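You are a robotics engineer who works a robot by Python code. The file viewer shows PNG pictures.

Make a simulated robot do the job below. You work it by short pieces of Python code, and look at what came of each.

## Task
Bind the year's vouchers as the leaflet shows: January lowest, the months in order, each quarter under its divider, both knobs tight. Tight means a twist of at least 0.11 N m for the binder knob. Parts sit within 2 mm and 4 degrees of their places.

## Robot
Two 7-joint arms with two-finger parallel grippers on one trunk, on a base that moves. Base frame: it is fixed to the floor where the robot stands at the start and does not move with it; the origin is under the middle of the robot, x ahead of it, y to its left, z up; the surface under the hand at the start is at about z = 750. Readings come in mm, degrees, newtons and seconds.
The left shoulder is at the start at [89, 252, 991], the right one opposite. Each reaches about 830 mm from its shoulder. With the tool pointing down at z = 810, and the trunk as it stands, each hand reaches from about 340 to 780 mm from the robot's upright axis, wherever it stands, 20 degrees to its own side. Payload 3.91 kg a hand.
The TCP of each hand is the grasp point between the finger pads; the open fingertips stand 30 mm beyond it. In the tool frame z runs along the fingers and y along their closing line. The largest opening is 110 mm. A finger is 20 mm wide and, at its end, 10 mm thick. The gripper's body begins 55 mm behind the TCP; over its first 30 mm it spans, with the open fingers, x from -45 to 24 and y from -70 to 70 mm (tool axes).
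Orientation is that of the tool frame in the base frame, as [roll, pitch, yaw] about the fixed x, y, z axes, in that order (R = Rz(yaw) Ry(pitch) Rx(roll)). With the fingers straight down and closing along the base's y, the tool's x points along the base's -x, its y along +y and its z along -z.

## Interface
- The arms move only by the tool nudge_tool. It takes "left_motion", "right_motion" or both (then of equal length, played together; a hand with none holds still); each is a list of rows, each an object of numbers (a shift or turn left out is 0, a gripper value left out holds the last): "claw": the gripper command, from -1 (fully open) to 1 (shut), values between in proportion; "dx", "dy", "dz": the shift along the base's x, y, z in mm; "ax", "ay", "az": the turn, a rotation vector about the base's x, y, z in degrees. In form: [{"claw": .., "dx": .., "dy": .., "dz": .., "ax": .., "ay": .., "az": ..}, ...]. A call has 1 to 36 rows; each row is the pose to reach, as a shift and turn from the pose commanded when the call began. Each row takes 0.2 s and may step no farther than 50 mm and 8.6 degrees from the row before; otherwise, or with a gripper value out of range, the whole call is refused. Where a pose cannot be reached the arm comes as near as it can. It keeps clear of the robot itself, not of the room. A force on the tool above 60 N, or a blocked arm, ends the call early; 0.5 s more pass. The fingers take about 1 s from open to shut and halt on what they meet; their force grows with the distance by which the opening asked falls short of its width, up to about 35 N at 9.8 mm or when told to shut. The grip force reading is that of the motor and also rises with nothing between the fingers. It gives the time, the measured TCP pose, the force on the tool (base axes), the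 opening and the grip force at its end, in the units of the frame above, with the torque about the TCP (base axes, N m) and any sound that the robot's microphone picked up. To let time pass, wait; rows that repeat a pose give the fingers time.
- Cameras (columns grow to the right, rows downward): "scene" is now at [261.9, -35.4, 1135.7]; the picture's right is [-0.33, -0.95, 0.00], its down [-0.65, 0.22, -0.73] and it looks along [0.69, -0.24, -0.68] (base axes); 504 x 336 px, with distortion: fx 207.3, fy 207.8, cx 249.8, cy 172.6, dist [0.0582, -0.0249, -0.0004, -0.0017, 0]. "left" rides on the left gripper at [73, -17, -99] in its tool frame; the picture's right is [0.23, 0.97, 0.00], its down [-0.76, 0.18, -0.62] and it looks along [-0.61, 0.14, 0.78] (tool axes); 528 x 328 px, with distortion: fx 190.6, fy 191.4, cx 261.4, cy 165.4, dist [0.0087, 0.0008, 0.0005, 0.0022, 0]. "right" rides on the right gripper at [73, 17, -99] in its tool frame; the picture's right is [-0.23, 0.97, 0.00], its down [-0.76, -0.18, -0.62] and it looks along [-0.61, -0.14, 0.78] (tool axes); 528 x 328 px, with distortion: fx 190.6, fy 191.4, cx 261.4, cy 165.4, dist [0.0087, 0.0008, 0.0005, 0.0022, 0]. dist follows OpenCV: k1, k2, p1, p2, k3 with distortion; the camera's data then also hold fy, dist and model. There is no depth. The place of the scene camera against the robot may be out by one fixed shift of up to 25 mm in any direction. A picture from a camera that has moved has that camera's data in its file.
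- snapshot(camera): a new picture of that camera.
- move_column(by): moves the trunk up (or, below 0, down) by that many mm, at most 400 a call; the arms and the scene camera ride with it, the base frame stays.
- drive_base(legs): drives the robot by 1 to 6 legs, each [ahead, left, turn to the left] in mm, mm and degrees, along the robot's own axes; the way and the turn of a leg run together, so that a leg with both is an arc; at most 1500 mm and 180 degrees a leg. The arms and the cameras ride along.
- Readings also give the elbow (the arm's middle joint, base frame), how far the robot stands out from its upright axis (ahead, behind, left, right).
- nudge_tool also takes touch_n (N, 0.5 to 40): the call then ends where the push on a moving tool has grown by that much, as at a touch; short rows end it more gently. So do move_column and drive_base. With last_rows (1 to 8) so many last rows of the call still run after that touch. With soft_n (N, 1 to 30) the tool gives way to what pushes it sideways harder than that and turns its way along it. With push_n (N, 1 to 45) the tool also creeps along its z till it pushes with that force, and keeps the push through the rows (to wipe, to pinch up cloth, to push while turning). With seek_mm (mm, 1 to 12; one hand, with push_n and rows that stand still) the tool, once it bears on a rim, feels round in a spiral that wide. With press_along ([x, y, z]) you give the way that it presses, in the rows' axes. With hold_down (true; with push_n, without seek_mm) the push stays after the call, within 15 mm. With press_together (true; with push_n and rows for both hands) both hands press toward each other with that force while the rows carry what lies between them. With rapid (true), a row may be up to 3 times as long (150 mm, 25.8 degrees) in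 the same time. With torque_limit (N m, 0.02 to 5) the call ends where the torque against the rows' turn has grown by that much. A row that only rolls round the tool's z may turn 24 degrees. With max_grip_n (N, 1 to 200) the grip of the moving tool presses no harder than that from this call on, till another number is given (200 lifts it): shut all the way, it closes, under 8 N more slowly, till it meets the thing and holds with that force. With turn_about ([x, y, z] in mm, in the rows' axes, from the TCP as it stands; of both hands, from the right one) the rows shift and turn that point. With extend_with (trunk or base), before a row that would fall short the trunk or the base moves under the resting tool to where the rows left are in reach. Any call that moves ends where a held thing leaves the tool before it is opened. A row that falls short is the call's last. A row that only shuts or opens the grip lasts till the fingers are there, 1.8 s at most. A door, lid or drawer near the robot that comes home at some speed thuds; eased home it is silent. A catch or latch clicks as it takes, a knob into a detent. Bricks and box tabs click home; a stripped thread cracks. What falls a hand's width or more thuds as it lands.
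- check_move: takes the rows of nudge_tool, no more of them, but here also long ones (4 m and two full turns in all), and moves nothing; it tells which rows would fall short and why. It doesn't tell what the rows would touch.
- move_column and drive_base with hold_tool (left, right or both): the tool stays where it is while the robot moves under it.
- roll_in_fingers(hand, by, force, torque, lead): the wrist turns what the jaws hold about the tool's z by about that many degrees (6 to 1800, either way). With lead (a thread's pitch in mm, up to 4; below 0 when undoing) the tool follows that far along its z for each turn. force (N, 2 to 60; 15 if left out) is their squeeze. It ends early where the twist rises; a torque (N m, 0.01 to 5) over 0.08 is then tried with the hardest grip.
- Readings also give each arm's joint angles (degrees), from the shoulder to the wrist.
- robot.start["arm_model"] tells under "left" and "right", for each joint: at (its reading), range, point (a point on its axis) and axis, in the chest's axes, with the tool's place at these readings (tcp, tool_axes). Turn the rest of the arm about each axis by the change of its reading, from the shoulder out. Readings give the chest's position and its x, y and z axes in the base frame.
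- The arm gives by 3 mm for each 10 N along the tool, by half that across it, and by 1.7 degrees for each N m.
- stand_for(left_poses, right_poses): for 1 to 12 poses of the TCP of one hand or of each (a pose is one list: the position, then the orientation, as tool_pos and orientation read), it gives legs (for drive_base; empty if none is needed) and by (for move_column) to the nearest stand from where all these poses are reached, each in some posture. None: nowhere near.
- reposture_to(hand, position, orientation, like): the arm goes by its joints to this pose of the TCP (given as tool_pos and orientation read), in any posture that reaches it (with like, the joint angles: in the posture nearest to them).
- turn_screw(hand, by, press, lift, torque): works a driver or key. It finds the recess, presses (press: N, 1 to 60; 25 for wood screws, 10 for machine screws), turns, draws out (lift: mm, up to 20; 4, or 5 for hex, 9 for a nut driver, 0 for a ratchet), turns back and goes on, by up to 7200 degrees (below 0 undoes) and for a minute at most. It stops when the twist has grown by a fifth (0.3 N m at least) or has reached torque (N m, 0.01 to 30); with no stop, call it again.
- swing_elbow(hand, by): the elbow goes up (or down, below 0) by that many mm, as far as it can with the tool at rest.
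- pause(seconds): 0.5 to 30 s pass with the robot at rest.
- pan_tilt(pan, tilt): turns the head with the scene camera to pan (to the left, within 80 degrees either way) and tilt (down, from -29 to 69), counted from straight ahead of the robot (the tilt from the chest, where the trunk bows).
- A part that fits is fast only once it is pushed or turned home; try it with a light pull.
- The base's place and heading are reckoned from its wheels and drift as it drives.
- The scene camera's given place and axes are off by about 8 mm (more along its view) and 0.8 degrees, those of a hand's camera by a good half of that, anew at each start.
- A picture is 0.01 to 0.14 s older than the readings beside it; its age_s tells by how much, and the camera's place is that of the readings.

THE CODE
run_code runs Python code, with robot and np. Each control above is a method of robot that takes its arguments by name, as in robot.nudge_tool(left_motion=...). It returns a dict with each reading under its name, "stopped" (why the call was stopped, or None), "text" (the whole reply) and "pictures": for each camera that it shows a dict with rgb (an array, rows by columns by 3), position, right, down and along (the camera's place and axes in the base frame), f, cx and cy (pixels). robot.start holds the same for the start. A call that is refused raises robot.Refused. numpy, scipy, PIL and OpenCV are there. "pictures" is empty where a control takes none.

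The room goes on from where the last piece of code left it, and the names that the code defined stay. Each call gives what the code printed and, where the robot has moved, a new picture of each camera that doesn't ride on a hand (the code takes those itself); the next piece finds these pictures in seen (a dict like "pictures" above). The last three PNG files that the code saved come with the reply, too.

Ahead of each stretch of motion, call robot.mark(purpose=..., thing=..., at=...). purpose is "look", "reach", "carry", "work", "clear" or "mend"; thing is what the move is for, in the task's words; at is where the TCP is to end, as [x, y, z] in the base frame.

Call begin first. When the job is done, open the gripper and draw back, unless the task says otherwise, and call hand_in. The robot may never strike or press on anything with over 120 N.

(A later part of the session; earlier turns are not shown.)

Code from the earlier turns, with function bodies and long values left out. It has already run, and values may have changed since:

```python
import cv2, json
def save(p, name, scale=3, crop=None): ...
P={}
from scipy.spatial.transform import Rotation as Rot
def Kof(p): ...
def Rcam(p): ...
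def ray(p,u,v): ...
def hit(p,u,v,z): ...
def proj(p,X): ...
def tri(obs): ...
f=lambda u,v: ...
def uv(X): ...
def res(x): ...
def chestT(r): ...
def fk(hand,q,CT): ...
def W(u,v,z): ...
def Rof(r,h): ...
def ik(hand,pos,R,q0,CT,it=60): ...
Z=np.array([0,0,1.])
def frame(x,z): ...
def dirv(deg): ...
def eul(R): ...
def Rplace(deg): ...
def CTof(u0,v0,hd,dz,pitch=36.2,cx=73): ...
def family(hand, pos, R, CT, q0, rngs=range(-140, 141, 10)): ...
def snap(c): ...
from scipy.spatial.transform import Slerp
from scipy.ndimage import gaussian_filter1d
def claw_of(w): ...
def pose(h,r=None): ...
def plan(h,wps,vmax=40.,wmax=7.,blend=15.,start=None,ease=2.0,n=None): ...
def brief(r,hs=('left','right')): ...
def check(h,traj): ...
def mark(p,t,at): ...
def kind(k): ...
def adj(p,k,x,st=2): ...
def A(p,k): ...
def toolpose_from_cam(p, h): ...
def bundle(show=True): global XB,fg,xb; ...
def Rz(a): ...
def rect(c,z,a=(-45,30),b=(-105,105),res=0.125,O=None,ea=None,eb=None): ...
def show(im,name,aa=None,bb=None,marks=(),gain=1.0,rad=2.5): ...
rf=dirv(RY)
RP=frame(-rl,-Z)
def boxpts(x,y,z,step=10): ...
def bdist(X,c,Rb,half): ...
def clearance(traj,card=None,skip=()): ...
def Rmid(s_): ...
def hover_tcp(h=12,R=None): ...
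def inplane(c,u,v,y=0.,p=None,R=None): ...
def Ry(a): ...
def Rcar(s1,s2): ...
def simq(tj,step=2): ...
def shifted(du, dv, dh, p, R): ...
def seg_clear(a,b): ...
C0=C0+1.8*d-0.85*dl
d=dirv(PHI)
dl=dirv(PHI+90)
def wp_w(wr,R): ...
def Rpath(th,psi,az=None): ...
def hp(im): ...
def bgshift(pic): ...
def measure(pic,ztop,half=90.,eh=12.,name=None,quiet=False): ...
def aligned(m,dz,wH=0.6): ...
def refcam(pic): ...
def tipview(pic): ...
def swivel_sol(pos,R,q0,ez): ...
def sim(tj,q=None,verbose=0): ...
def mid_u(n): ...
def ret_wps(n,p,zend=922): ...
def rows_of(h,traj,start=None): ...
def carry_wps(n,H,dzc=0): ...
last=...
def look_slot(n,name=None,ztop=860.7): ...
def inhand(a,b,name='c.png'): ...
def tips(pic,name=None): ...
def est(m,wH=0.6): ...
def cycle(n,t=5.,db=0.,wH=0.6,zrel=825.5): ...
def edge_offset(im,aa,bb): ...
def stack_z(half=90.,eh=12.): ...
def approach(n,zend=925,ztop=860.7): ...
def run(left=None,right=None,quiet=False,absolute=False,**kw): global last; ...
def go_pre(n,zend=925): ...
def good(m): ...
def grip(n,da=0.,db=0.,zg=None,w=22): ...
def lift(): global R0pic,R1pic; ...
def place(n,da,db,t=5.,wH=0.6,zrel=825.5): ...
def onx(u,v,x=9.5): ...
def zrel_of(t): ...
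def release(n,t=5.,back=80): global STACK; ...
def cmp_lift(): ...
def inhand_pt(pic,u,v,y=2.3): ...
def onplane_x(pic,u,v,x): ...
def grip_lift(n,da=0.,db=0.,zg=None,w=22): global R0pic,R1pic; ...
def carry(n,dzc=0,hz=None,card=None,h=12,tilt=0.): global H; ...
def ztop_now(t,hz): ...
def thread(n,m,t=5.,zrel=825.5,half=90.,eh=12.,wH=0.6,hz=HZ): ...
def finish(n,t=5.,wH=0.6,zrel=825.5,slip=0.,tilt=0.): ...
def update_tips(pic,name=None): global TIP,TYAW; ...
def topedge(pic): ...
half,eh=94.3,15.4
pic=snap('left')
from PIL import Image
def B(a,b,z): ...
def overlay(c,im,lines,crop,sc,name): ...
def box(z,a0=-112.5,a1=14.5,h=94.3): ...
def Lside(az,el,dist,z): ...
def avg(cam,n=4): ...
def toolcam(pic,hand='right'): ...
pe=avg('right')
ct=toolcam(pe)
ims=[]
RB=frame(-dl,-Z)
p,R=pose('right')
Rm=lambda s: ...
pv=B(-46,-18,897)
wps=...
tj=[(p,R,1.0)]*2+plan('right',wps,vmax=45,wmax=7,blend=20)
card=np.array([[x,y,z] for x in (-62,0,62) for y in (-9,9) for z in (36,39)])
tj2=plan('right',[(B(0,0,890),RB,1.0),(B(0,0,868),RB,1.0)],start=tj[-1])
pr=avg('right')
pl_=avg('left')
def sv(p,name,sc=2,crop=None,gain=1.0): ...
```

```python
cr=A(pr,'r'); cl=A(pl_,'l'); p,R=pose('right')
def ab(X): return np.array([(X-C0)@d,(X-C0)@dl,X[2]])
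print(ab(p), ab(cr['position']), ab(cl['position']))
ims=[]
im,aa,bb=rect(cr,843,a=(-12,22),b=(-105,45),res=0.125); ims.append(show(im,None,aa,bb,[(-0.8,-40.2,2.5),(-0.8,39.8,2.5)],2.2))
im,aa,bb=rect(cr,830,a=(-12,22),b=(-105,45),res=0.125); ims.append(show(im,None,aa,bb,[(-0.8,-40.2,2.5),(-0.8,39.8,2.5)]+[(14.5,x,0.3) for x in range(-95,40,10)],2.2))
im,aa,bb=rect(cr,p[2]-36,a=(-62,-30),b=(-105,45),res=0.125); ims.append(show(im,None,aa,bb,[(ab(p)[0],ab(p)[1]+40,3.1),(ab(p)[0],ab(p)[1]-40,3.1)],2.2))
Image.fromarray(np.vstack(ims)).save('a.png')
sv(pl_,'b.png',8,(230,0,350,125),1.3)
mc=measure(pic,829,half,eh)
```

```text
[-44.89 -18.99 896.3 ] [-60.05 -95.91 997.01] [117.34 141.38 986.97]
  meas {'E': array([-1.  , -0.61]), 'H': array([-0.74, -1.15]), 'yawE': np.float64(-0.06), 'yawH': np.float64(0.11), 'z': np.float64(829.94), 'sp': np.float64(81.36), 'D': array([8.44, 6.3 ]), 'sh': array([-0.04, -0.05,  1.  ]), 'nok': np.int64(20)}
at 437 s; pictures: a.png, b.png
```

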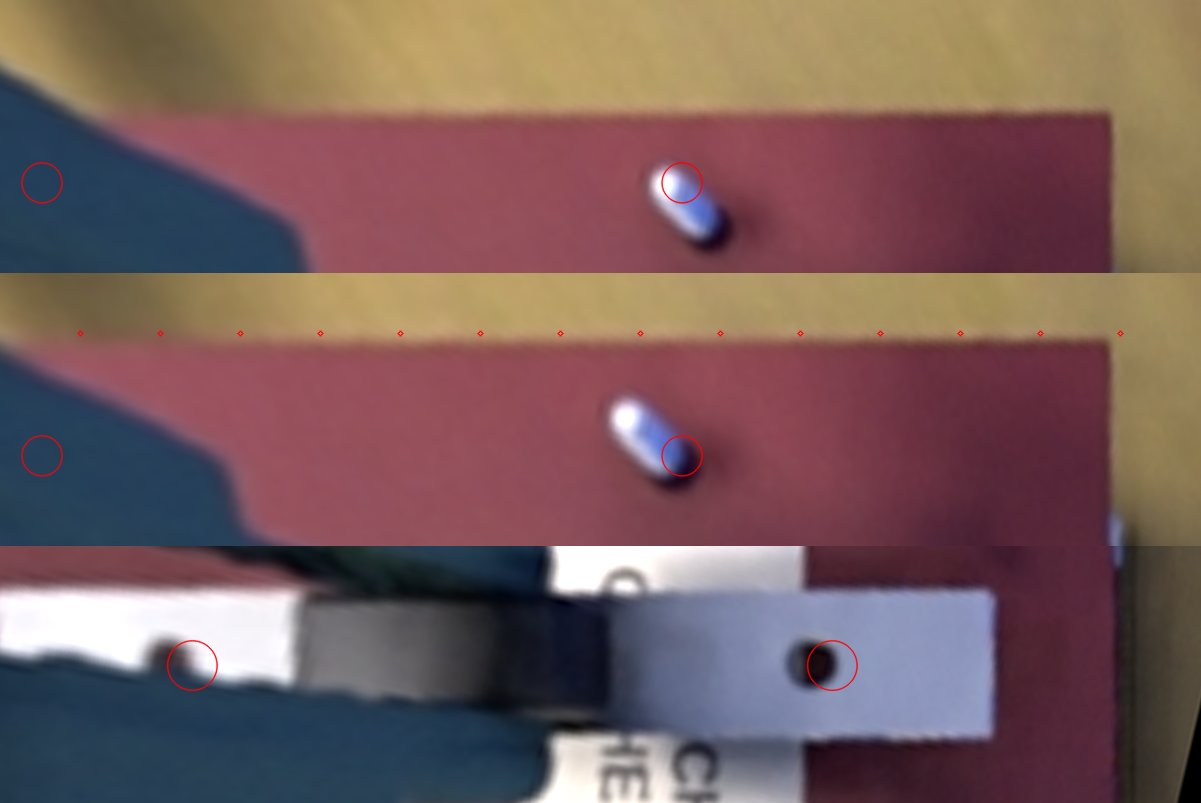

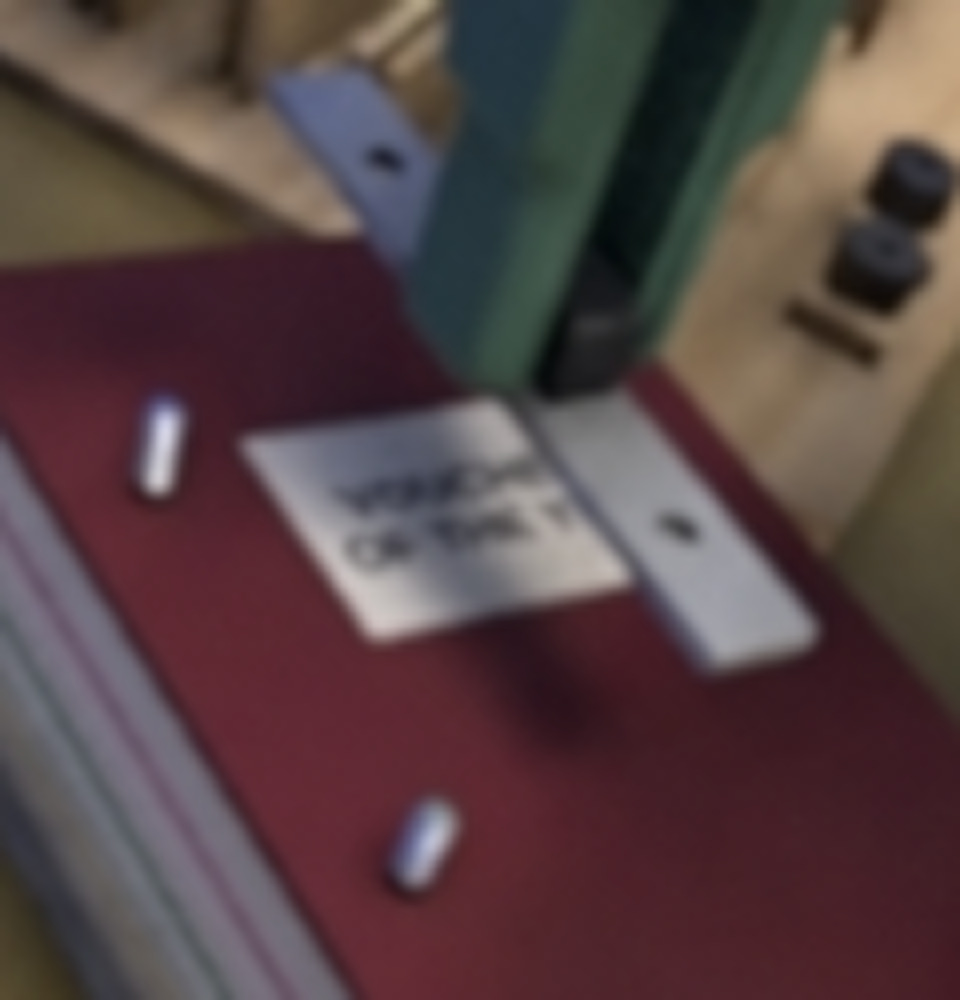

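```python
def edgefit(c,z,a0,bs,w=3.,res=0.1):
    im,aa,bb=rect(c,z,a=(a0-w,a0+w),b=(min(bs)-3,max(bs)+3),res=res); o=[]
    for b in bs:
        prof=im[:,np.abs(bb-b)<2].mean(1); g=np.linalg.norm(gaussian_filter1d(prof,3,axis=0,order=1),axis=1); ww=np.maximum(g-0.5*g.max(),0); o.append(ww@aa/ww.sum())
    k=np.polyfit(bs,o,1); return round(-np.degrees(np.arctan(k[0])),2),round(k[1],2),np.round(np.array(o)-np.polyval(k,bs),2)
print('cover',edgefit(cr,830,13.4,np.arange(-88,31,8.)))
print('bar +a edge',edgefit(cr,p[2]-36,-35.4,np.r_[-76:-55:4.,12:42:4.],2))
print('bar -a edge',edgefit(cr,p[2]-36,-54,np.r_[-76:-55:4.],2))
pc,Rc=toolpose_from_cam(pr,'right'); print(ab(pc),ab(p),Rot.from_matrix(Rc@R.T).as_rotvec(degrees=True),Rot.from_matrix(R@RB.T).as_rotvec(degrees=True))
def lp(x,y): return 230+(x+0.5)/8-0.5,(y+0.5)/8-0.5
for n_,xy,z in [('far tip',(165,412),841),('far base',(155,482),830),('near tip',(438,818),841),('near base',(414,873),830),('far hole',(384,158),858),('near hole',(679,526),858)]:
    print(n_,ab(hit(cl,*lp(*xy),z)).round(1))
```

```text
cover (np.float64(0.16), np.float64(13.52), array([ 0.01, -0.03, -0.04,  0.03,  0.08, -0.03,  0.05, -0.03, -0.02, -0.03, -0.07,  0.05,  0.03, -0.07,  0.05]))
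bar +a edge (np.float64(0.02), np.float64(-35.46), array([ 0.01,  0.03,  0.01,  0.02,  0.02, -0.07, -0.04, -0.  , -0.01, -0.08, -0.03,  0.05,  0.07,  0.02]))
bar -a edge (np.float64(0.29), np.float64(-54.38), array([ 0.01, -0.02, -0.13,  0.15,  0.11, -0.12]))
[-45.92 -17.07 895.94] [-44.89 -18.99 896.3 ] [0.07 0.04 0.13] [ 0.19  0.25 -0.1 ]
far tip [ -3.  -41.3 841. ]
far base [ -3.  -40.9 830. ]
near tip [ -2.8  39.1 841. ]
near base [ -3.1  38.9 830. ]
far hole [-50.5 -65.3 858. ]
near hole [-51.1  16.5 858. ]
at 437 s; pictures: none, as the robot has not moved
```

```python
def fresh():
    global last
    r=robot.snapshot(camera='right'); 
    if 'right_tool_pos' in r: last=r
    return r
r=fresh(); print([k for k in r.keys()][:12]); p,R=pose('right'); print(ab(p))
dv=43.9*d+18.2*dl
tj=plan('right',[(p+dv*0.85-3*Z,R,1.0),(p+dv-11.5*Z,R,1.0,0.6)],vmax=18,blend=4)
run(right=tj+[tj[-1]])
def barview(name='a.png'):
    global pr,pl_,cr,cl
    pr=avg('right'); pl_=avg('left'); cr=A(pr,'r'); cl=A(pl_,'l'); pc,Rc=toolpose_from_cam(pr,'right'); print('tcp',ab(pc),ab(pose('right')[0]))
    im,aa,bb=rect(cr,pc[2]-36,a=(-14,14),b=(-66,66),res=0.11); show(im,name,aa,bb,[(-1,-38.7,0.3),(-1,41.3,0.3)],2.0)
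    sv(pl_,'b.png',10,(220,20,320,130),1.3)
barview()
```

```text
['stopped', 'text', 'taken', 'pictures']
[-44.89 -18.99 896.3 ]
t 438.8 stopped: None []
  right [597.88 476.18 884.7 ] [179.9, 0.3, -56.5] F [-1.6, -0.2, 0.4] M [-0.01, -0.04, -0.01] w 12.7 35.3 q [99.5, -11.0, -105.9, 82.2, 84.1, -74.8, -41.6] elb [ 633.  182. 1159.]
tcp [ -3.37   2.75 884.22] [ -1.15   0.22 884.7 ]
at 439 s; pictures: scene, a.png, b.png
```

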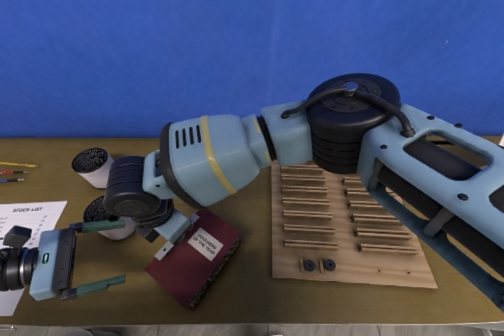

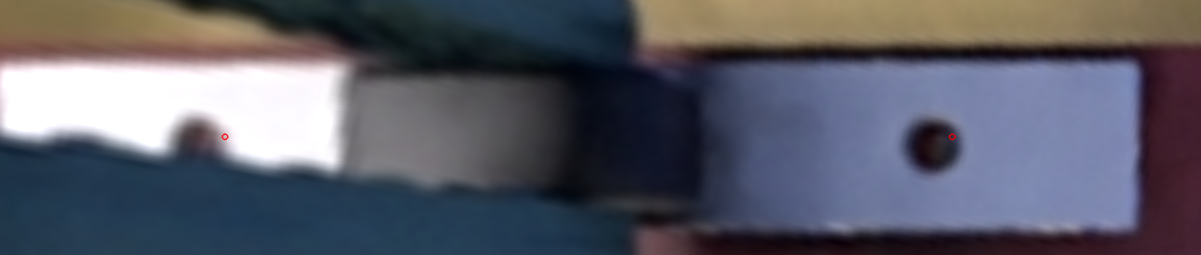

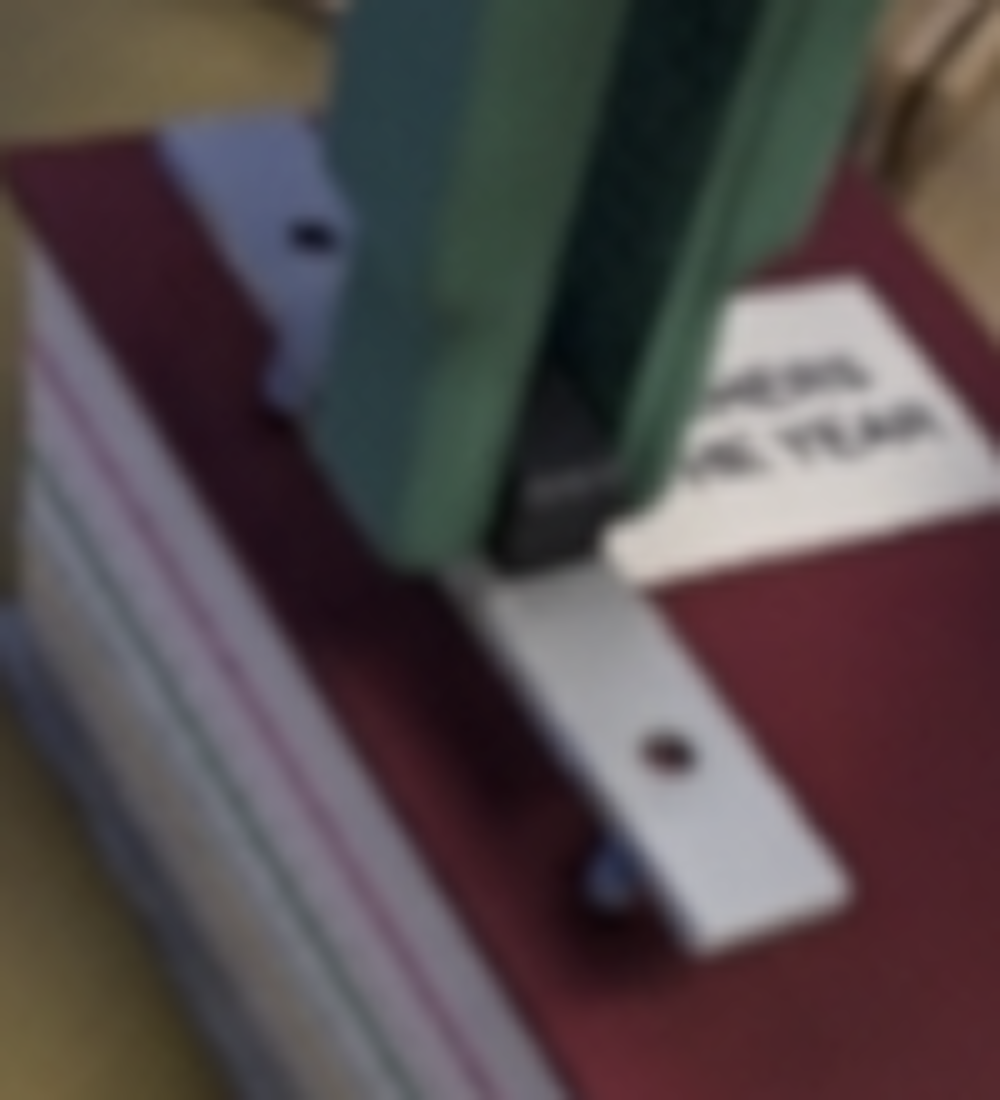

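```python
def edgefit2(c,z,ea,eb,a0,bs,w=3.,res=0.1):
    im,aa,bb=rect(c,z,a=(a0-w,a0+w),b=(min(bs)-3,max(bs)+3),res=res,ea=ea,eb=eb); o=[]
    for b in bs:
        prof=im[:,np.abs(bb-b)<2].mean(1); g=np.linalg.norm(gaussian_filter1d(prof,3,axis=0,order=1),axis=1); ww=np.maximum(g-0.5*g.max(),0); o.append(ww@aa/ww.sum())
    k=np.polyfit(bs,o,1); return k,np.abs(np.array(o)-np.polyval(k,bs)).max().round(2)
def blob(c,z,a0,b0,r=4.5,res=0.1):
    for _ in range(3):
        im,aa,bb=rect(c,z,a=(a0-8,a0+8),b=(b0-8,b0+8),res=res); rr=np.hypot(aa[:,None]-a0,bb[None,:]-b0)
        g=im[...,2]; bg=np.median(g[(rr>5)&(rr<6.5)]); lo=np.percentile(g[rr<2.6],60); w=np.clip((bg-g)/(bg-lo)*1.5-0.25,0,1)*(rr<r)
        a0=(w.sum(1)@aa)/w.sum(); b0=(w.sum(0)@bb)/w.sum()
    return np.array([a0,b0,2*np.sqrt(w.sum()/np.pi)*res])
def bar_vs_post(pic,b_hole=-37,a_hole=-2):
    c=A(pic,'r'); pc,Rc=toolpose_from_cam(pic,'right')
    k1,e1=edgefit2(c,830,d,dl,13,np.arange(-88,-71,4.)); k2,e2=edgefit2(c,830,-dl,d,93,np.arange(-60,9,6.),4)
    a_e=np.polyval(k1,-80); side=-np.polyval(k2,0); h=blob(c,pc[2]-36,a_hole,b_hole)
    print('edge',round(a_e,2),e1,'side',round(side,2),'yaw',round(-np.degrees(np.arctan(k2[0])),2),e2,'hole',h.round(2)); return a_e,side,h
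bar_vs_post(P['barF'],-56,-45); bar_vs_post(pr)
im,aa,bb=rect(cr,830,a=(-70,25),b=(-105,20),res=0.125); show(im,'a.png',aa,bb,[(-1,-38.7,0.3)],2.0)
def lp(x,y): return 220+(x+0.5)/10-0.5,20+(y+0.5)/10-0.5
def lblob(c,z,a0,b0): return blob(c,z,a0,b0)
for z in (847,848,849,850): print(z,blob(cl,z,-3,-41).round(2),blob(cl,z,-3,39).round(2))
for z in (859,860,861): print(z,blob(A(P['side1'],'l'),z,-47,-61).round(2),blob(A(P['side1'],'l'),z,-47,19).round(2))
print(ab(cl['position']),ab(A(P['side1'],'l')['position']),ab(A(P['side0'],'l')['position']))
```

```text
edge 13.73 0.02 side -94.12 yaw -0.21 0.83 hole [-44.7  -56.44   6.03]
edge 12.79 0.03 side nan yaw nan nan hole [ -2.01 -36.48   6.05]
847 [ -0.1  -39.86   7.78] [-4.98 36.1   6.49]
848 [  0.66 -38.8    7.44] [-4.12 36.84  6.46]
849 [ -4.19 -42.19   7.38] [-3.24 37.59  6.43]
850 [ -3.27 -40.91   7.25] [-2.37 38.35  6.4 ]
859 [-49.19 -63.12   6.59] [-49.6   17.59   6.53]
860 [-47.91 -61.54   6.56] [-48.29  18.56   6.5 ]
861 [-46.61 -59.94   6.54] [-46.99  19.53   6.47]
[117.31 141.51 986.87] [117.34 141.38 986.97] [117.4  141.46 986.87]
at 439 s; pictures: a.png
```

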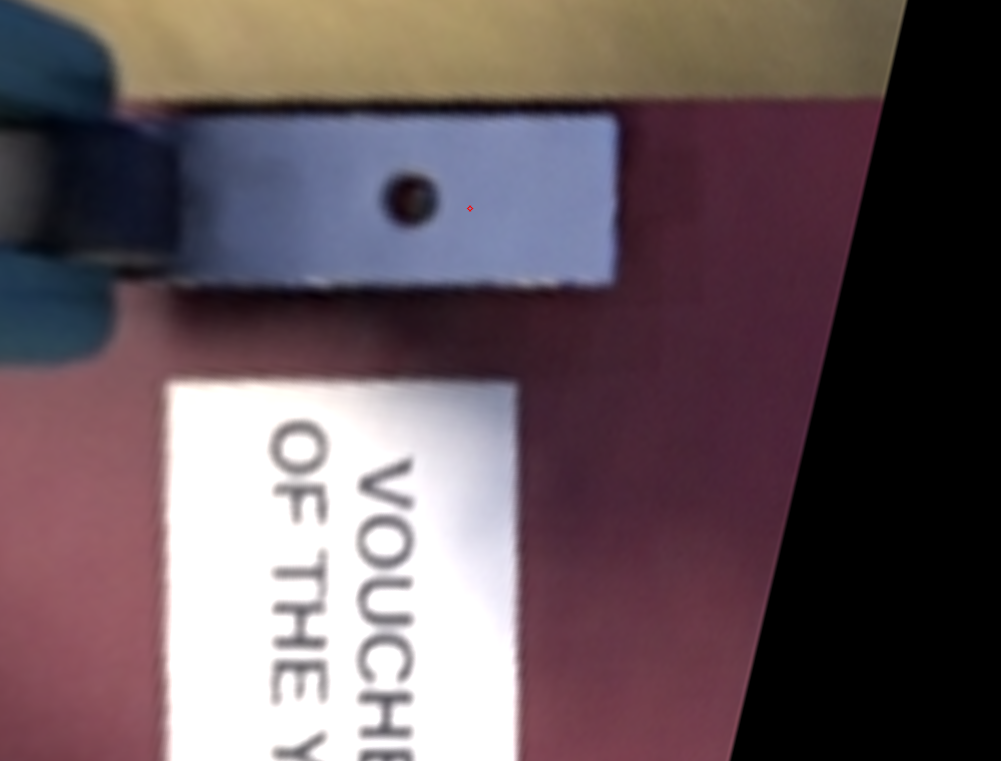

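```python
cF=A(P['barF'],'r')
for nm,c_,rng,rng2 in (('F',cF,np.arange(-30,-24,2.),np.arange(-42,-20,4.)),('now',cr,np.arange(-30,-24,2.),np.arange(-42,-20,4.))):
    k,e=edgefit2(c_,830,-dl,d,45,rng if nm=='F' else np.arange(-66,-26,4.),4); k2,e2=edgefit2(c_,830,d,dl,-22,rng2,3)
    print(nm,'label right edge b',-np.polyval(k,-27).round(2),e,'yaw',np.degrees(k[0]).round(2),'label top a',np.polyval(k2,-30).round(2),e2)
k,e=edgefit2(cF,830,-dl,d,45,np.arange(-84,-58,4.),4); print(-np.polyval(k,-70),e)
im,aa,bb=rect(cF,830,a=(-70,25),b=(-105,20),res=0.125); show(im,'a.png',aa,bb,[(-1,-39,2.5)],2.0)
im,aa,bb=rect(cr,848.2,a=(-8,4),b=(-43,-30),res=0.02); show(np.clip(im/255*3,0,1)**0.8*255,'b.png',aa,bb,[(-2.01,-36.48,3)],1.0)
print(ab(cr['position']))
```

```text
F label right edge b -46.4 0.0 yaw 0.49 label top a -21.79 0.05
now label right edge b -44.51 0.05 yaw -0.07 label top a -22.63 0.07
-46.35511887351564 0.06
[-17.4  -76.35 985.11]
at 439 s; pictures: a.png, b.png
```

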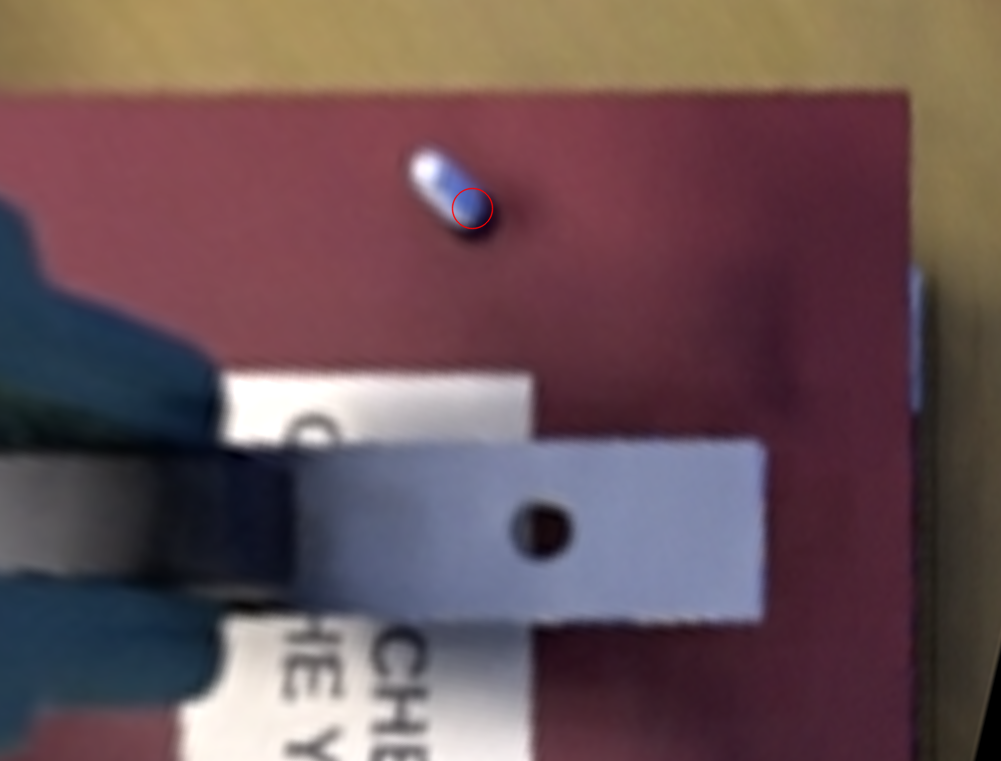

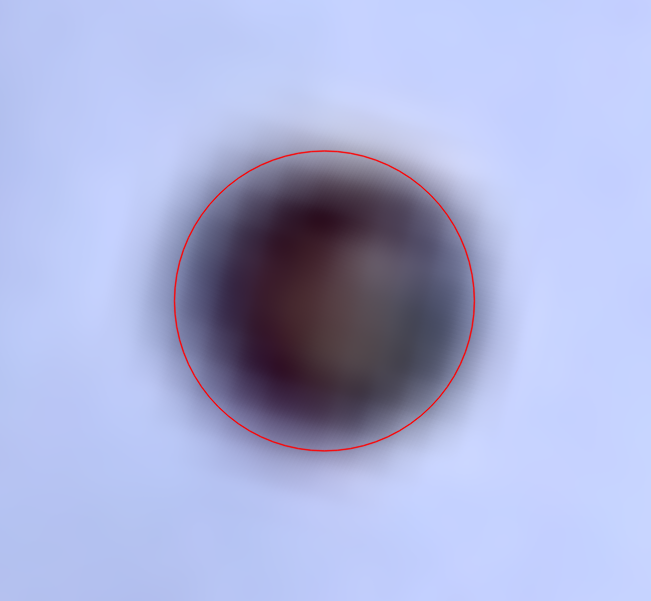

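```python
p,R=pose('right'); z0=p[2]
run(right=[(p-k*Z,R,1.0) for k in (1.5,3,4.5,6.5,9,11.5,13.3,14.6,15.6,16.4)],touch_n=4.5)
print('went down',round(z0-pose('right')[0][2],1)); barview()
```

```text
t 441.1 stopped: None []
  right [598.37 476.57 868.7 ] [179.8, 0.4, -56.3] F [-0.8, 1.3, -0.6] M [0.02, 0.02, 0.01] w 12.7 34.5 q [97.7, -11.4, -107.0, 80.7, 82.8, -73.6, -42.1] elb [ 632.  181. 1145.]
went down 16.0
tcp [ -3.22   2.67 867.04] [ -0.54   0.05 868.7 ]
at 441 s; pictures: scene, a.png, b.png
```

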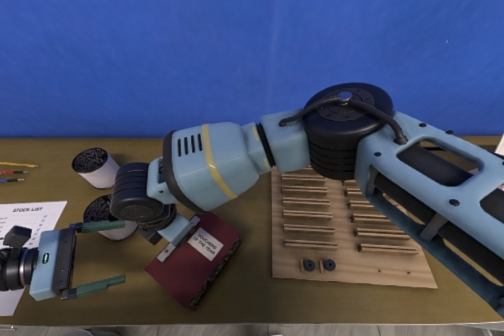

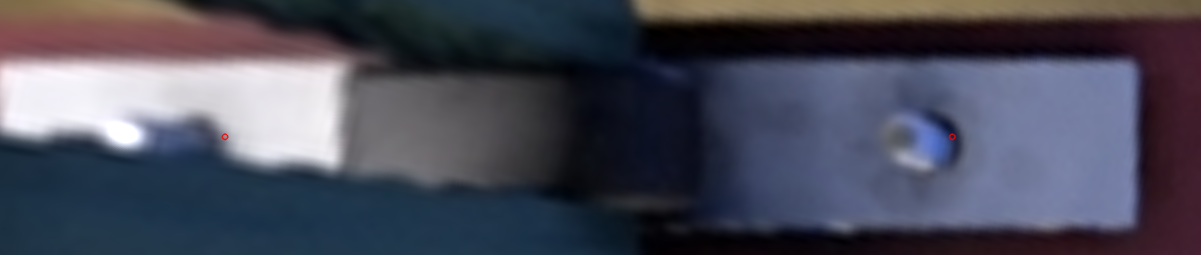

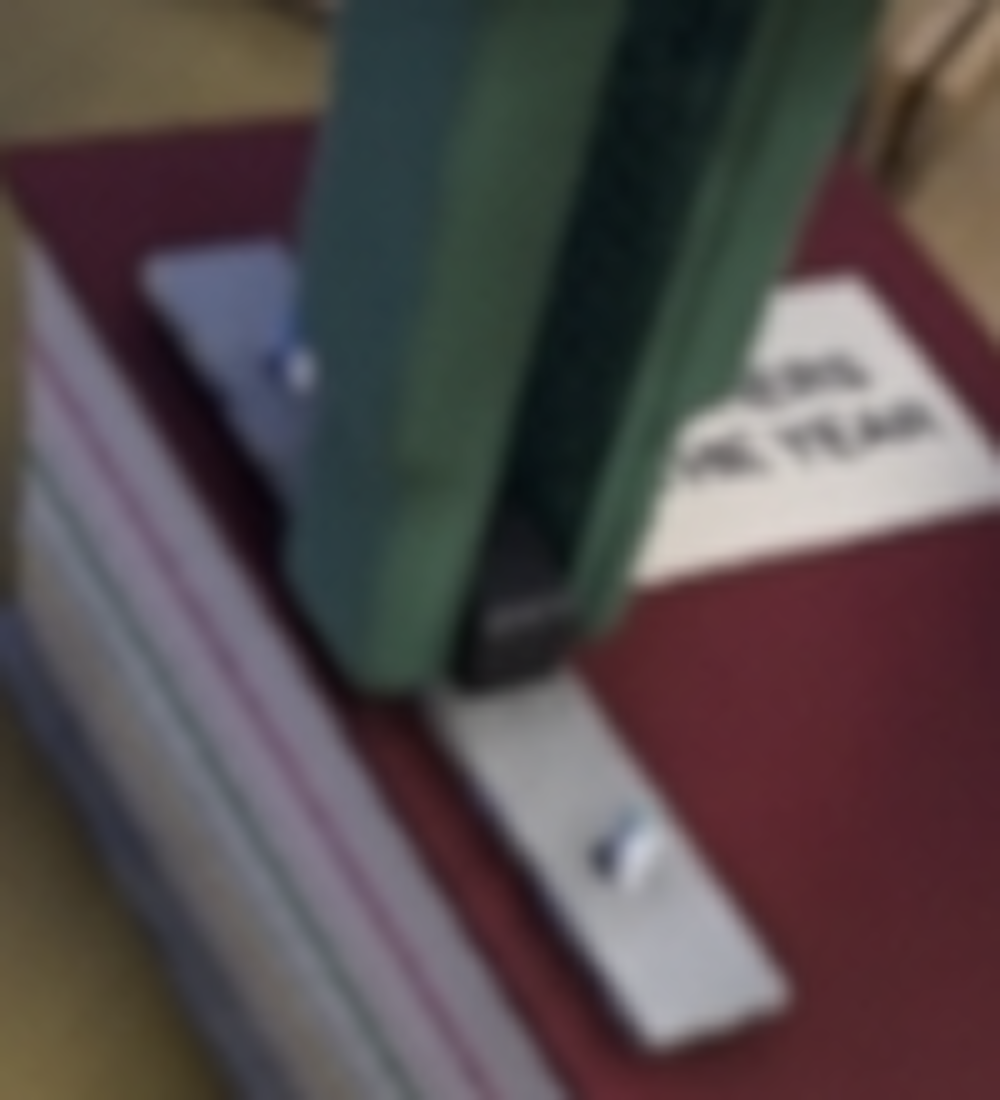

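```python
p,R=pose('right'); z0=p[2]
run(right=[(p-k*Z,R,1.0) for k in (0.7,1.4,2.1,2.8,3.5,4.2)],touch_n=4.5)
print('went down',round(z0-pose('right')[0][2],1)); barview()
ss=avg('scene'); P['Sknob']=ss; sv(ss,'c.png',12,(290,245,350,285))
```

```text
t 442.6 stopped: None []
  right [597.28 476.06 864.9 ] [179.9, 0.2, -56.3] F [0.1, 0.0, 2.1] M [-0.02, -0.03, 0.02] w 12.7 34.6 q [97.4, -11.6, -107.3, 80.4, 82.4, -73.5, -42.0] elb [ 628.  183. 1142.]
went down 3.8
tcp [ -2.82   2.33 864.11] [ -1.6    0.63 864.9 ]
at 443 s; pictures: scene, a.png, b.png, c.png
```

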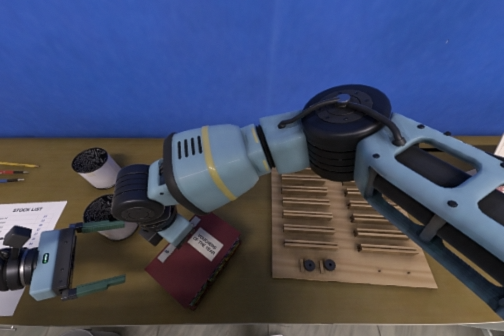

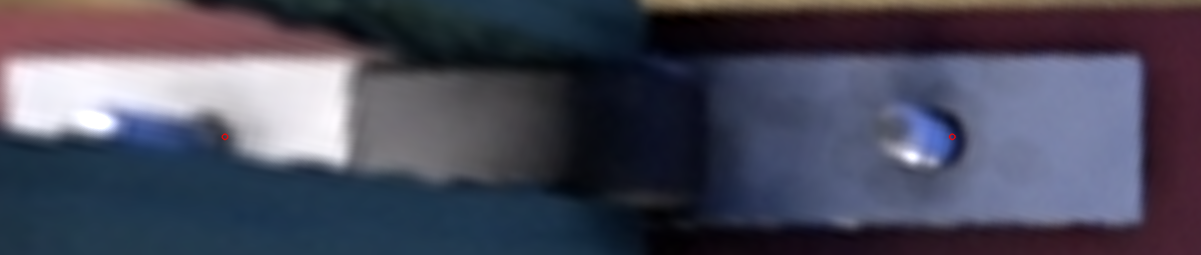

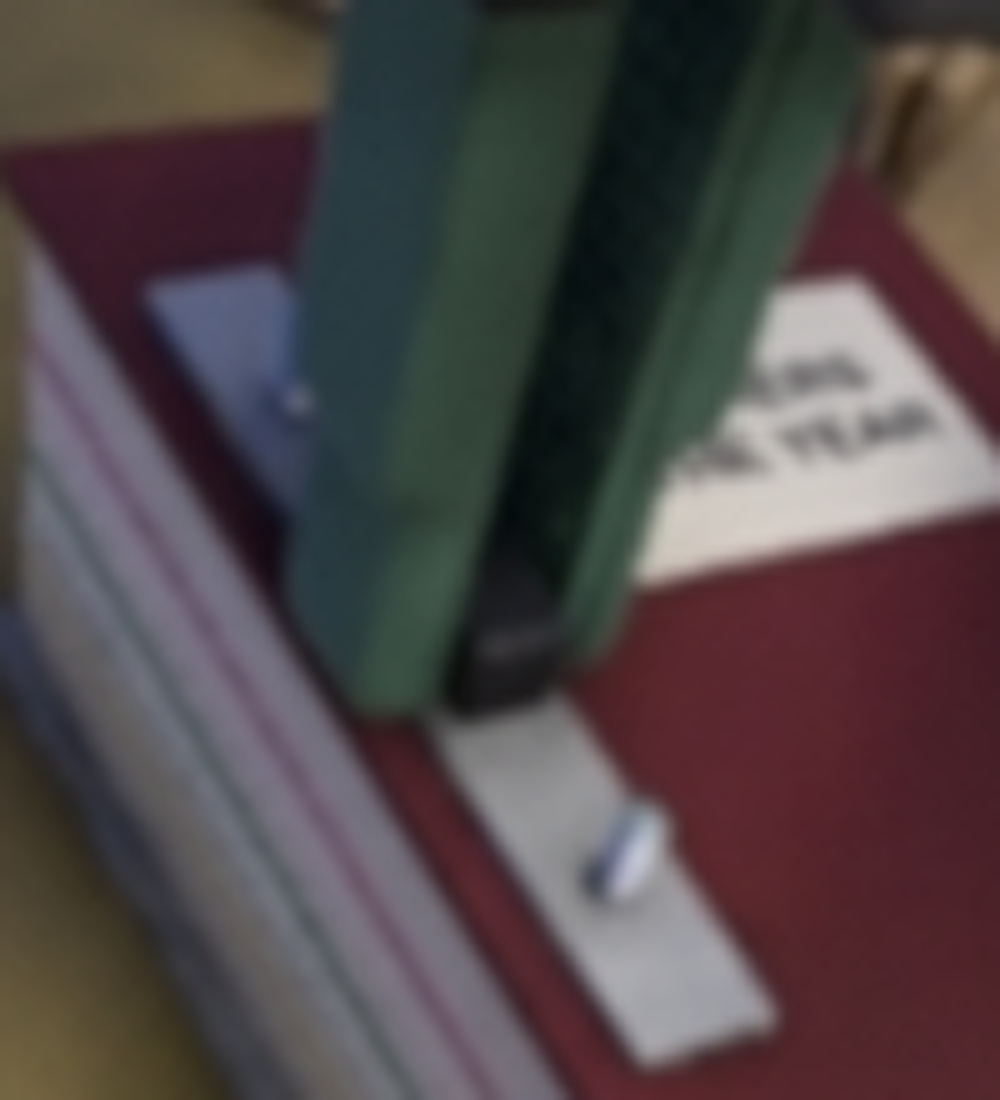

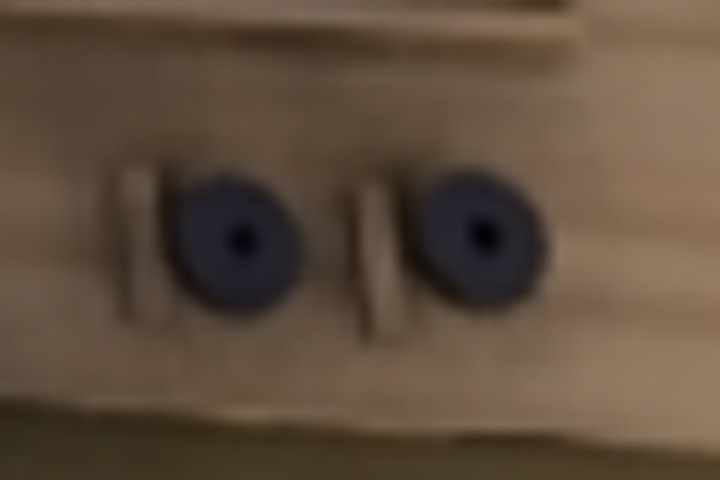

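```python
cs=A(ss,'s'); sp=lambda x,y:(290+(x+0.5)/12-0.5,245+(y+0.5)/12-0.5)
K1=hit(cs,*sp(243,241),772); K2=hit(cs,*sp(485,235),772); print(uv(K1),uv(K2))
ZBAR=864.6-36; PB=pose('right')[0].copy()
p,R=pose('right'); c=claw_of(24); K1=W(545.6,154.8,0); K2=W(546.7,103.1,0)
wps=[(p+Z*24,R,claw_of(30),0.7),(W(592,330,885),Rm(0.55),claw_of(46)),(K1+W(18,25,850)-W(0,0,0),Rm(0.08),claw_of(46)),(K1+Z*826,RP,claw_of(46),0.7)]
tj=[(p,R,c)]+plan('right',wps,vmax=45,wmax=7,blend=14,start=(p,R,c))
print(len(tj),check('right',tj),clearance(tj)); print(sim(tj,verbose=2))
print(check('right',tj+plan('right',[(K1+Z*788,RP,c)],start=tj[-1])))
```

```text
[546.55 154.29 772.  ] [547.74 103.5  772.  ]
13 every row is in reach [('posts', (20.8, 3)), ('Lfing', (53.2, 0)), ('Lcam', (79.8, 0)), ('Lbody', (93.9, 1)), ('wall', (315.0, 0)), ('table', (999.0, 0))]
    0 [597. 476. 865.] [  97.  -11. -107.   81.   82.  -73.  -42.] [ 633.  183. 1146.] 0.0
    2 [597. 470. 886.] [ 100.  -10. -106.   84.   83.  -75.  -40.] [ 639.  175. 1158.] 0.1
    4 [594. 396. 887.] [ 101.    2. -107.  101.   80.  -74.  -22.] [ 660.  108. 1165.] 0.0
    6 [589. 318. 882.] [ 102.   15. -110.  115.   75.  -73.   -5.] [ 666.   34. 1167.] 0.0
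    8 [575. 240. 864.] [ 100.   28. -114.  126.   67.  -72.    9.] [ 653.  -40. 1158.] 0.0
    10 [557. 171. 841.] [  97.   40. -118.  133.   58.  -71.   19.] [ 623. -108. 1145.] 0.0
    12 [546. 155. 826.] [  94.   42. -120.  134.   53.  -71.   22.] [ 613. -122. 1135.] 0.0
(array([  94.03,   42.4 , -120.39,  133.81,   53.49,  -70.52,   21.72]), 9, np.float64(0.1), 1000000000)
every row is in reach
at 443 s; pictures: scene
```

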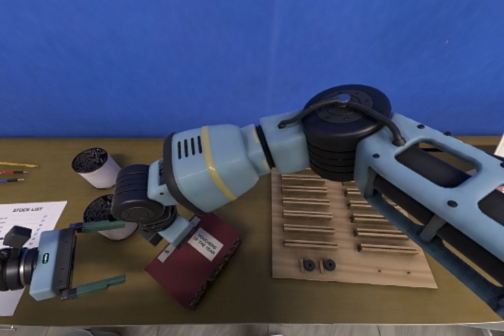

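```python
mark('clear','clamp bar',p+Z*22)
run(right=[(p,R,claw_of(22)),(p+3*Z,R,claw_of(30)),(p+11*Z,R,claw_of(38)),(p+19*Z,R,claw_of(44)),(p+22*Z,R,claw_of(46))])
P['barG']=avg('right'); P['barG_pose']=pose('right'); P['side2']=avg('left')
p,R=pose('right')
tj=plan('right',[(W(592,330,886),Rm(0.55),claw_of(46)),(K1+W(18,25,850)-W(0,0,0),Rm(0.08),claw_of(46)),(K1+Z*826,RP,claw_of(46),0.7)],vmax=45,wmax=7,blend=14)
assert check('right',tj).startswith('every')
mark('reach','binder knob',K1+Z*789); run(right=tj)
pr=avg('right'); P['k1A']=pr; sv(pr,'a.png',4,(130,0,400,220),1.3); P['side3']=avg('left'); sv(P['side3'],'b.png',10,(220,20,320,130),1.3); sv(P['barG'],'c.png',4,(130,0,400,220),1.5)
```

```text
t 444.6 stopped: None []
  right [598.9  475.17 885.4 ] [179.9, 0.1, -56.3] F [0.9, 0.4, -0.4] M [-0.01, -0.04, 0.02] w 45.6 0.1 q [100.0, -11.0, -106.3, 82.3, 84.4, -74.4, -41.4] elb [ 636.  181. 1163.]
t 447.2 stopped: None []
  right [544.79 154.97 827.2 ] [-179.9, -0.1, -114.1] F [-0.4, -0.3, -0.3] M [-0.01, 0.0, 0.0] w 45.6 0.0 q [95.0, 42.0, -121.2, 134.2, 53.6, -70.2, 22.7] elb [ 613. -122. 1138.]
at 447 s; pictures: scene, a.png, b.png, c.png
```

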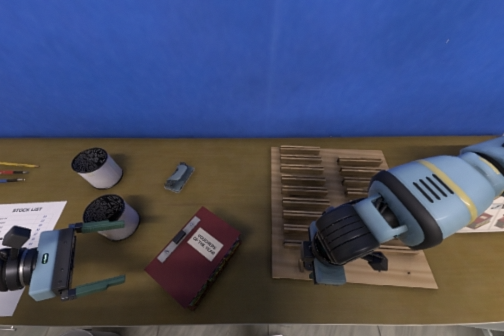

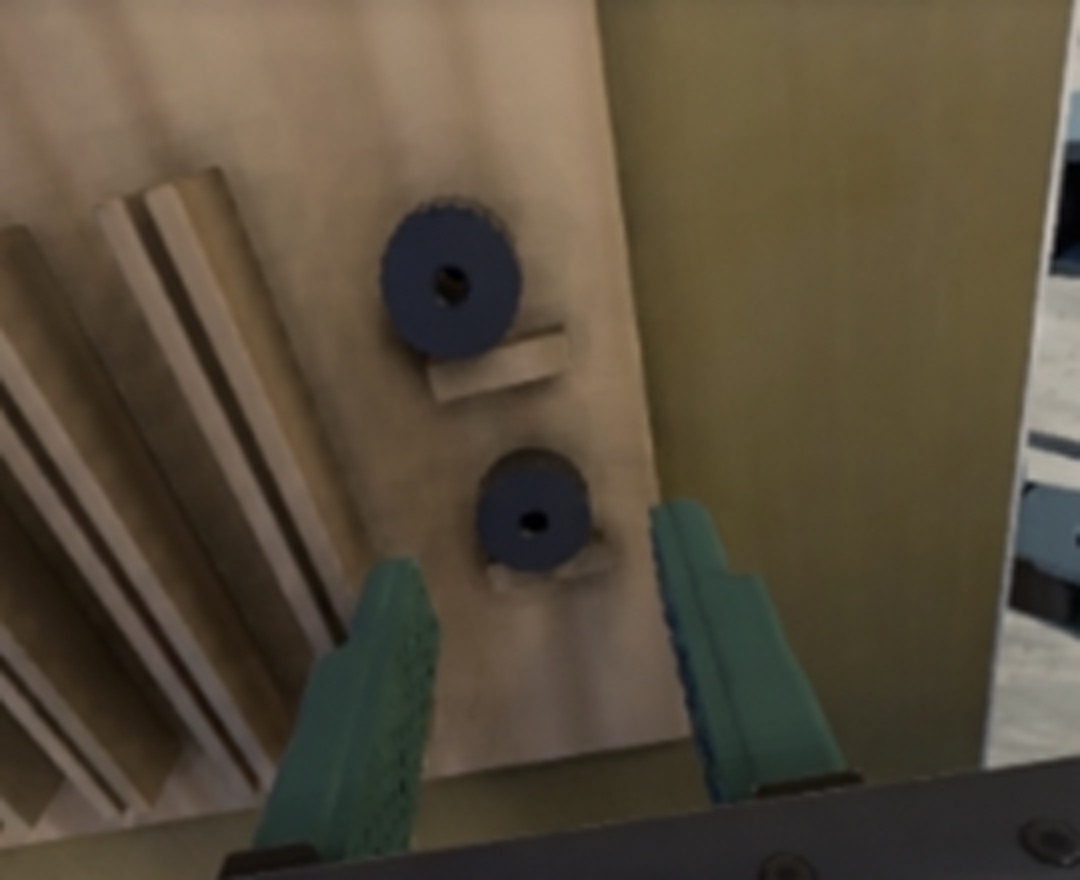

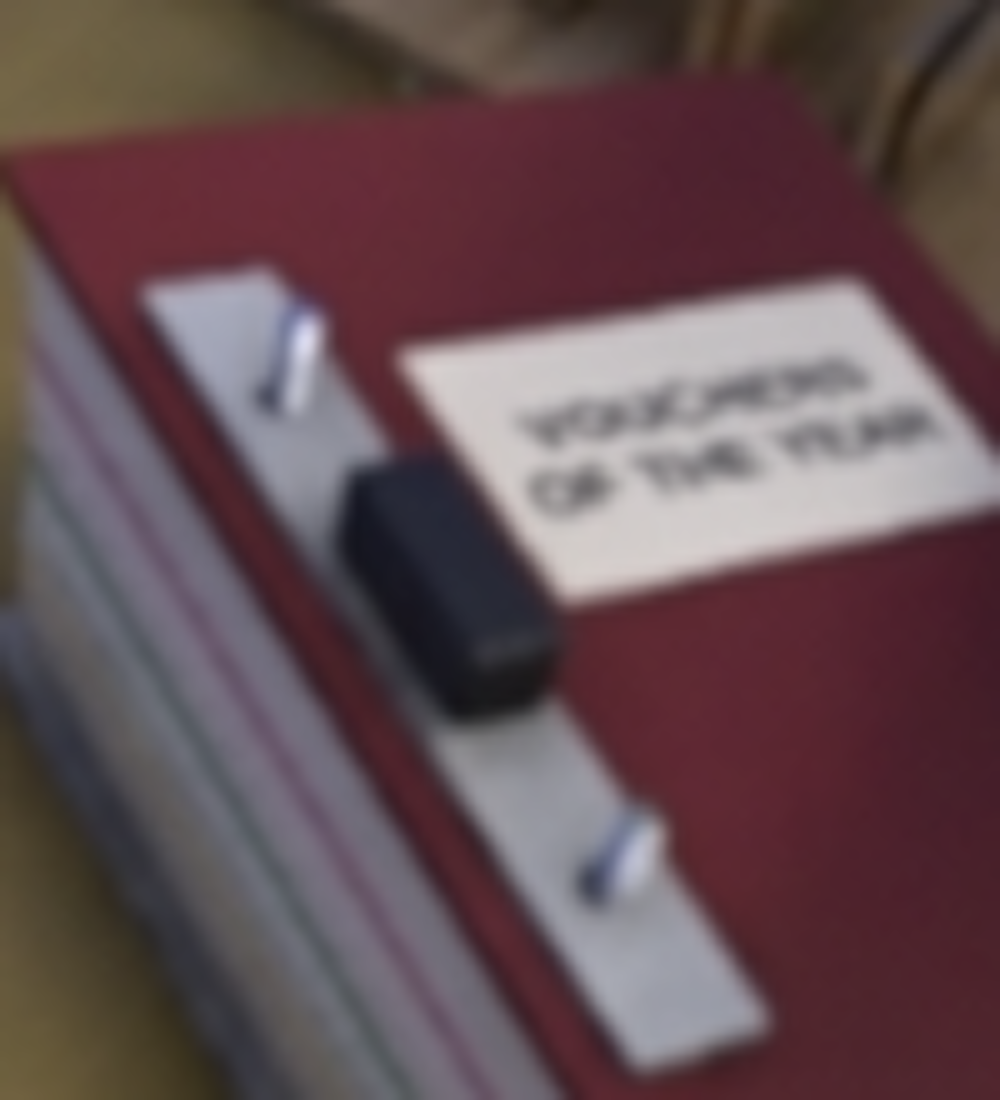

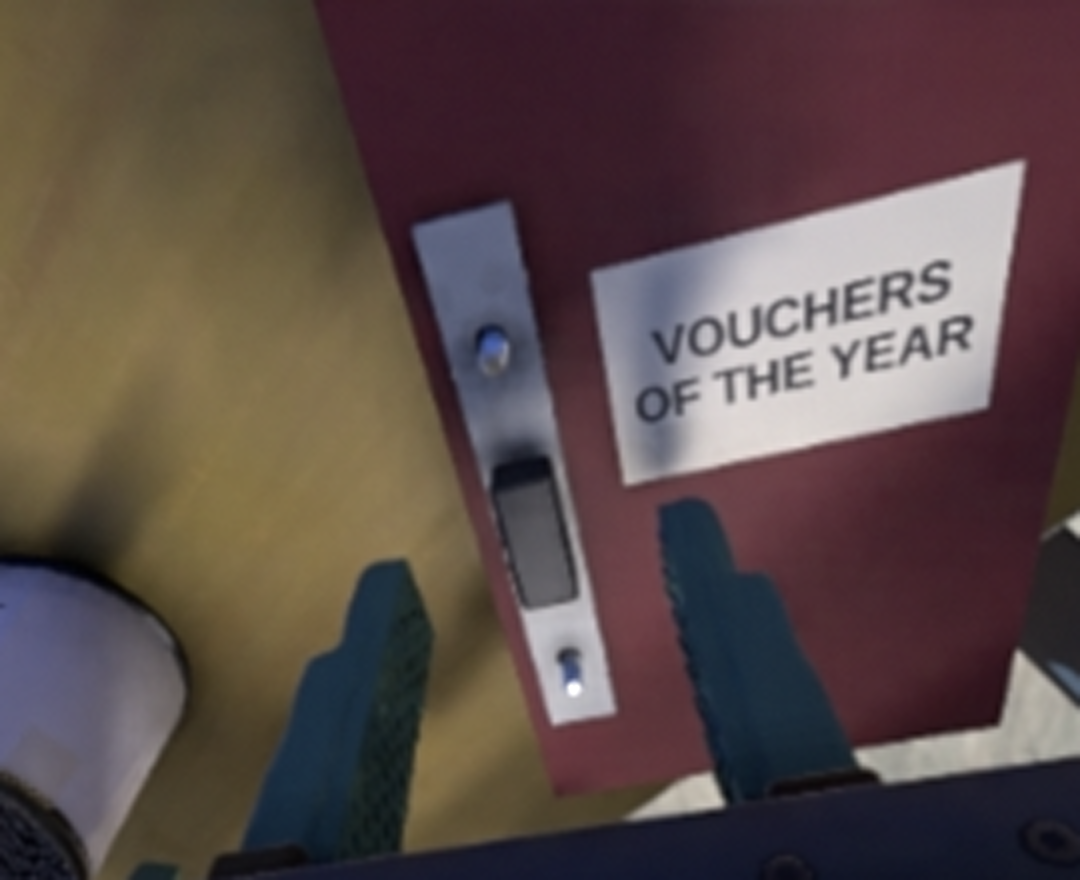

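```python
ct=toolcam(pr); pc,Rc=toolpose_from_cam(pr,'right'); print(uv(pc),uv(pose('right')[0]),ct['position'])
EA,EB=np.array([0,1.,0]),np.array([-1.,0,0]); O0=np.zeros(3)
ims=[]
for z in (-58,-73):
    im,aa,bb=rect(ct,z,a=(-28,28),b=(-75,30),res=0.1,O=O0,ea=EA,eb=EB)
    ims.append(show(im,None,aa,bb,[(0,0,0.4),(0,0,13),(0,-52,13),(0,-52,0.4)],2.0))
Image.fromarray(np.vstack(ims)).save('a.png')
def circ(c,z,a0,b0,r0,O=O0,ea=EA,eb=EB,angs=np.arange(0,360,10),w=2.5,res=0.1):
    for it in range(2):
        im,aa,bb=rect(c,z,a=(a0-r0-4,a0+r0+4),b=(b0-r0-4,b0+r0+4),res=res,O=O,ea=ea,eb=eb); pts=[]; rs=np.arange(r0-w,r0+w,0.05)
        for t in np.radians(angs):
            x=((bb[0]-(b0+rs*np.sin(t)))/res).astype(np.float32); y=((aa[0]-(a0+rs*np.cos(t)))/res).astype(np.float32)
            prof=cv2.remap(im,x[None],y[None],cv2.INTER_LINEAR)[0]; g=np.linalg.norm(gaussian_filter1d(prof,5,axis=0,order=1),axis=1); ww=np.maximum(g-0.6*g.max(),0); r=ww@rs/ww.sum(); pts.append((a0+r*np.cos(t),b0+r*np.sin(t)))
        pts=np.array(pts); M=np.c_[2*pts,np.ones(len(pts))]; s_=np.linalg.lstsq(M,(pts**2).sum(1),rcond=None)[0]; a0,b0=s_[:2]; r0=np.sqrt(s_[2]+a0**2+b0**2)
    return np.array([a0,b0,r0,np.abs(np.hypot(*(pts-[a0,b0]).T)-r0).max()]).round(2)
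print(circ(ct,-58,0,0,13,angs=np.arange(-10,191,10)),circ(ct,-58,0,-52,13,angs=np.arange(-40,181,10)))
```

```text
[543.69 155.93 827.12] [544.79 154.97 827.2 ] [ 78.16 -14.34 101.57]
[ 2.27  2.01 13.67  0.8 ] [  0.46 -50.28  12.3    3.16]
at 447 s; pictures: a.png
```

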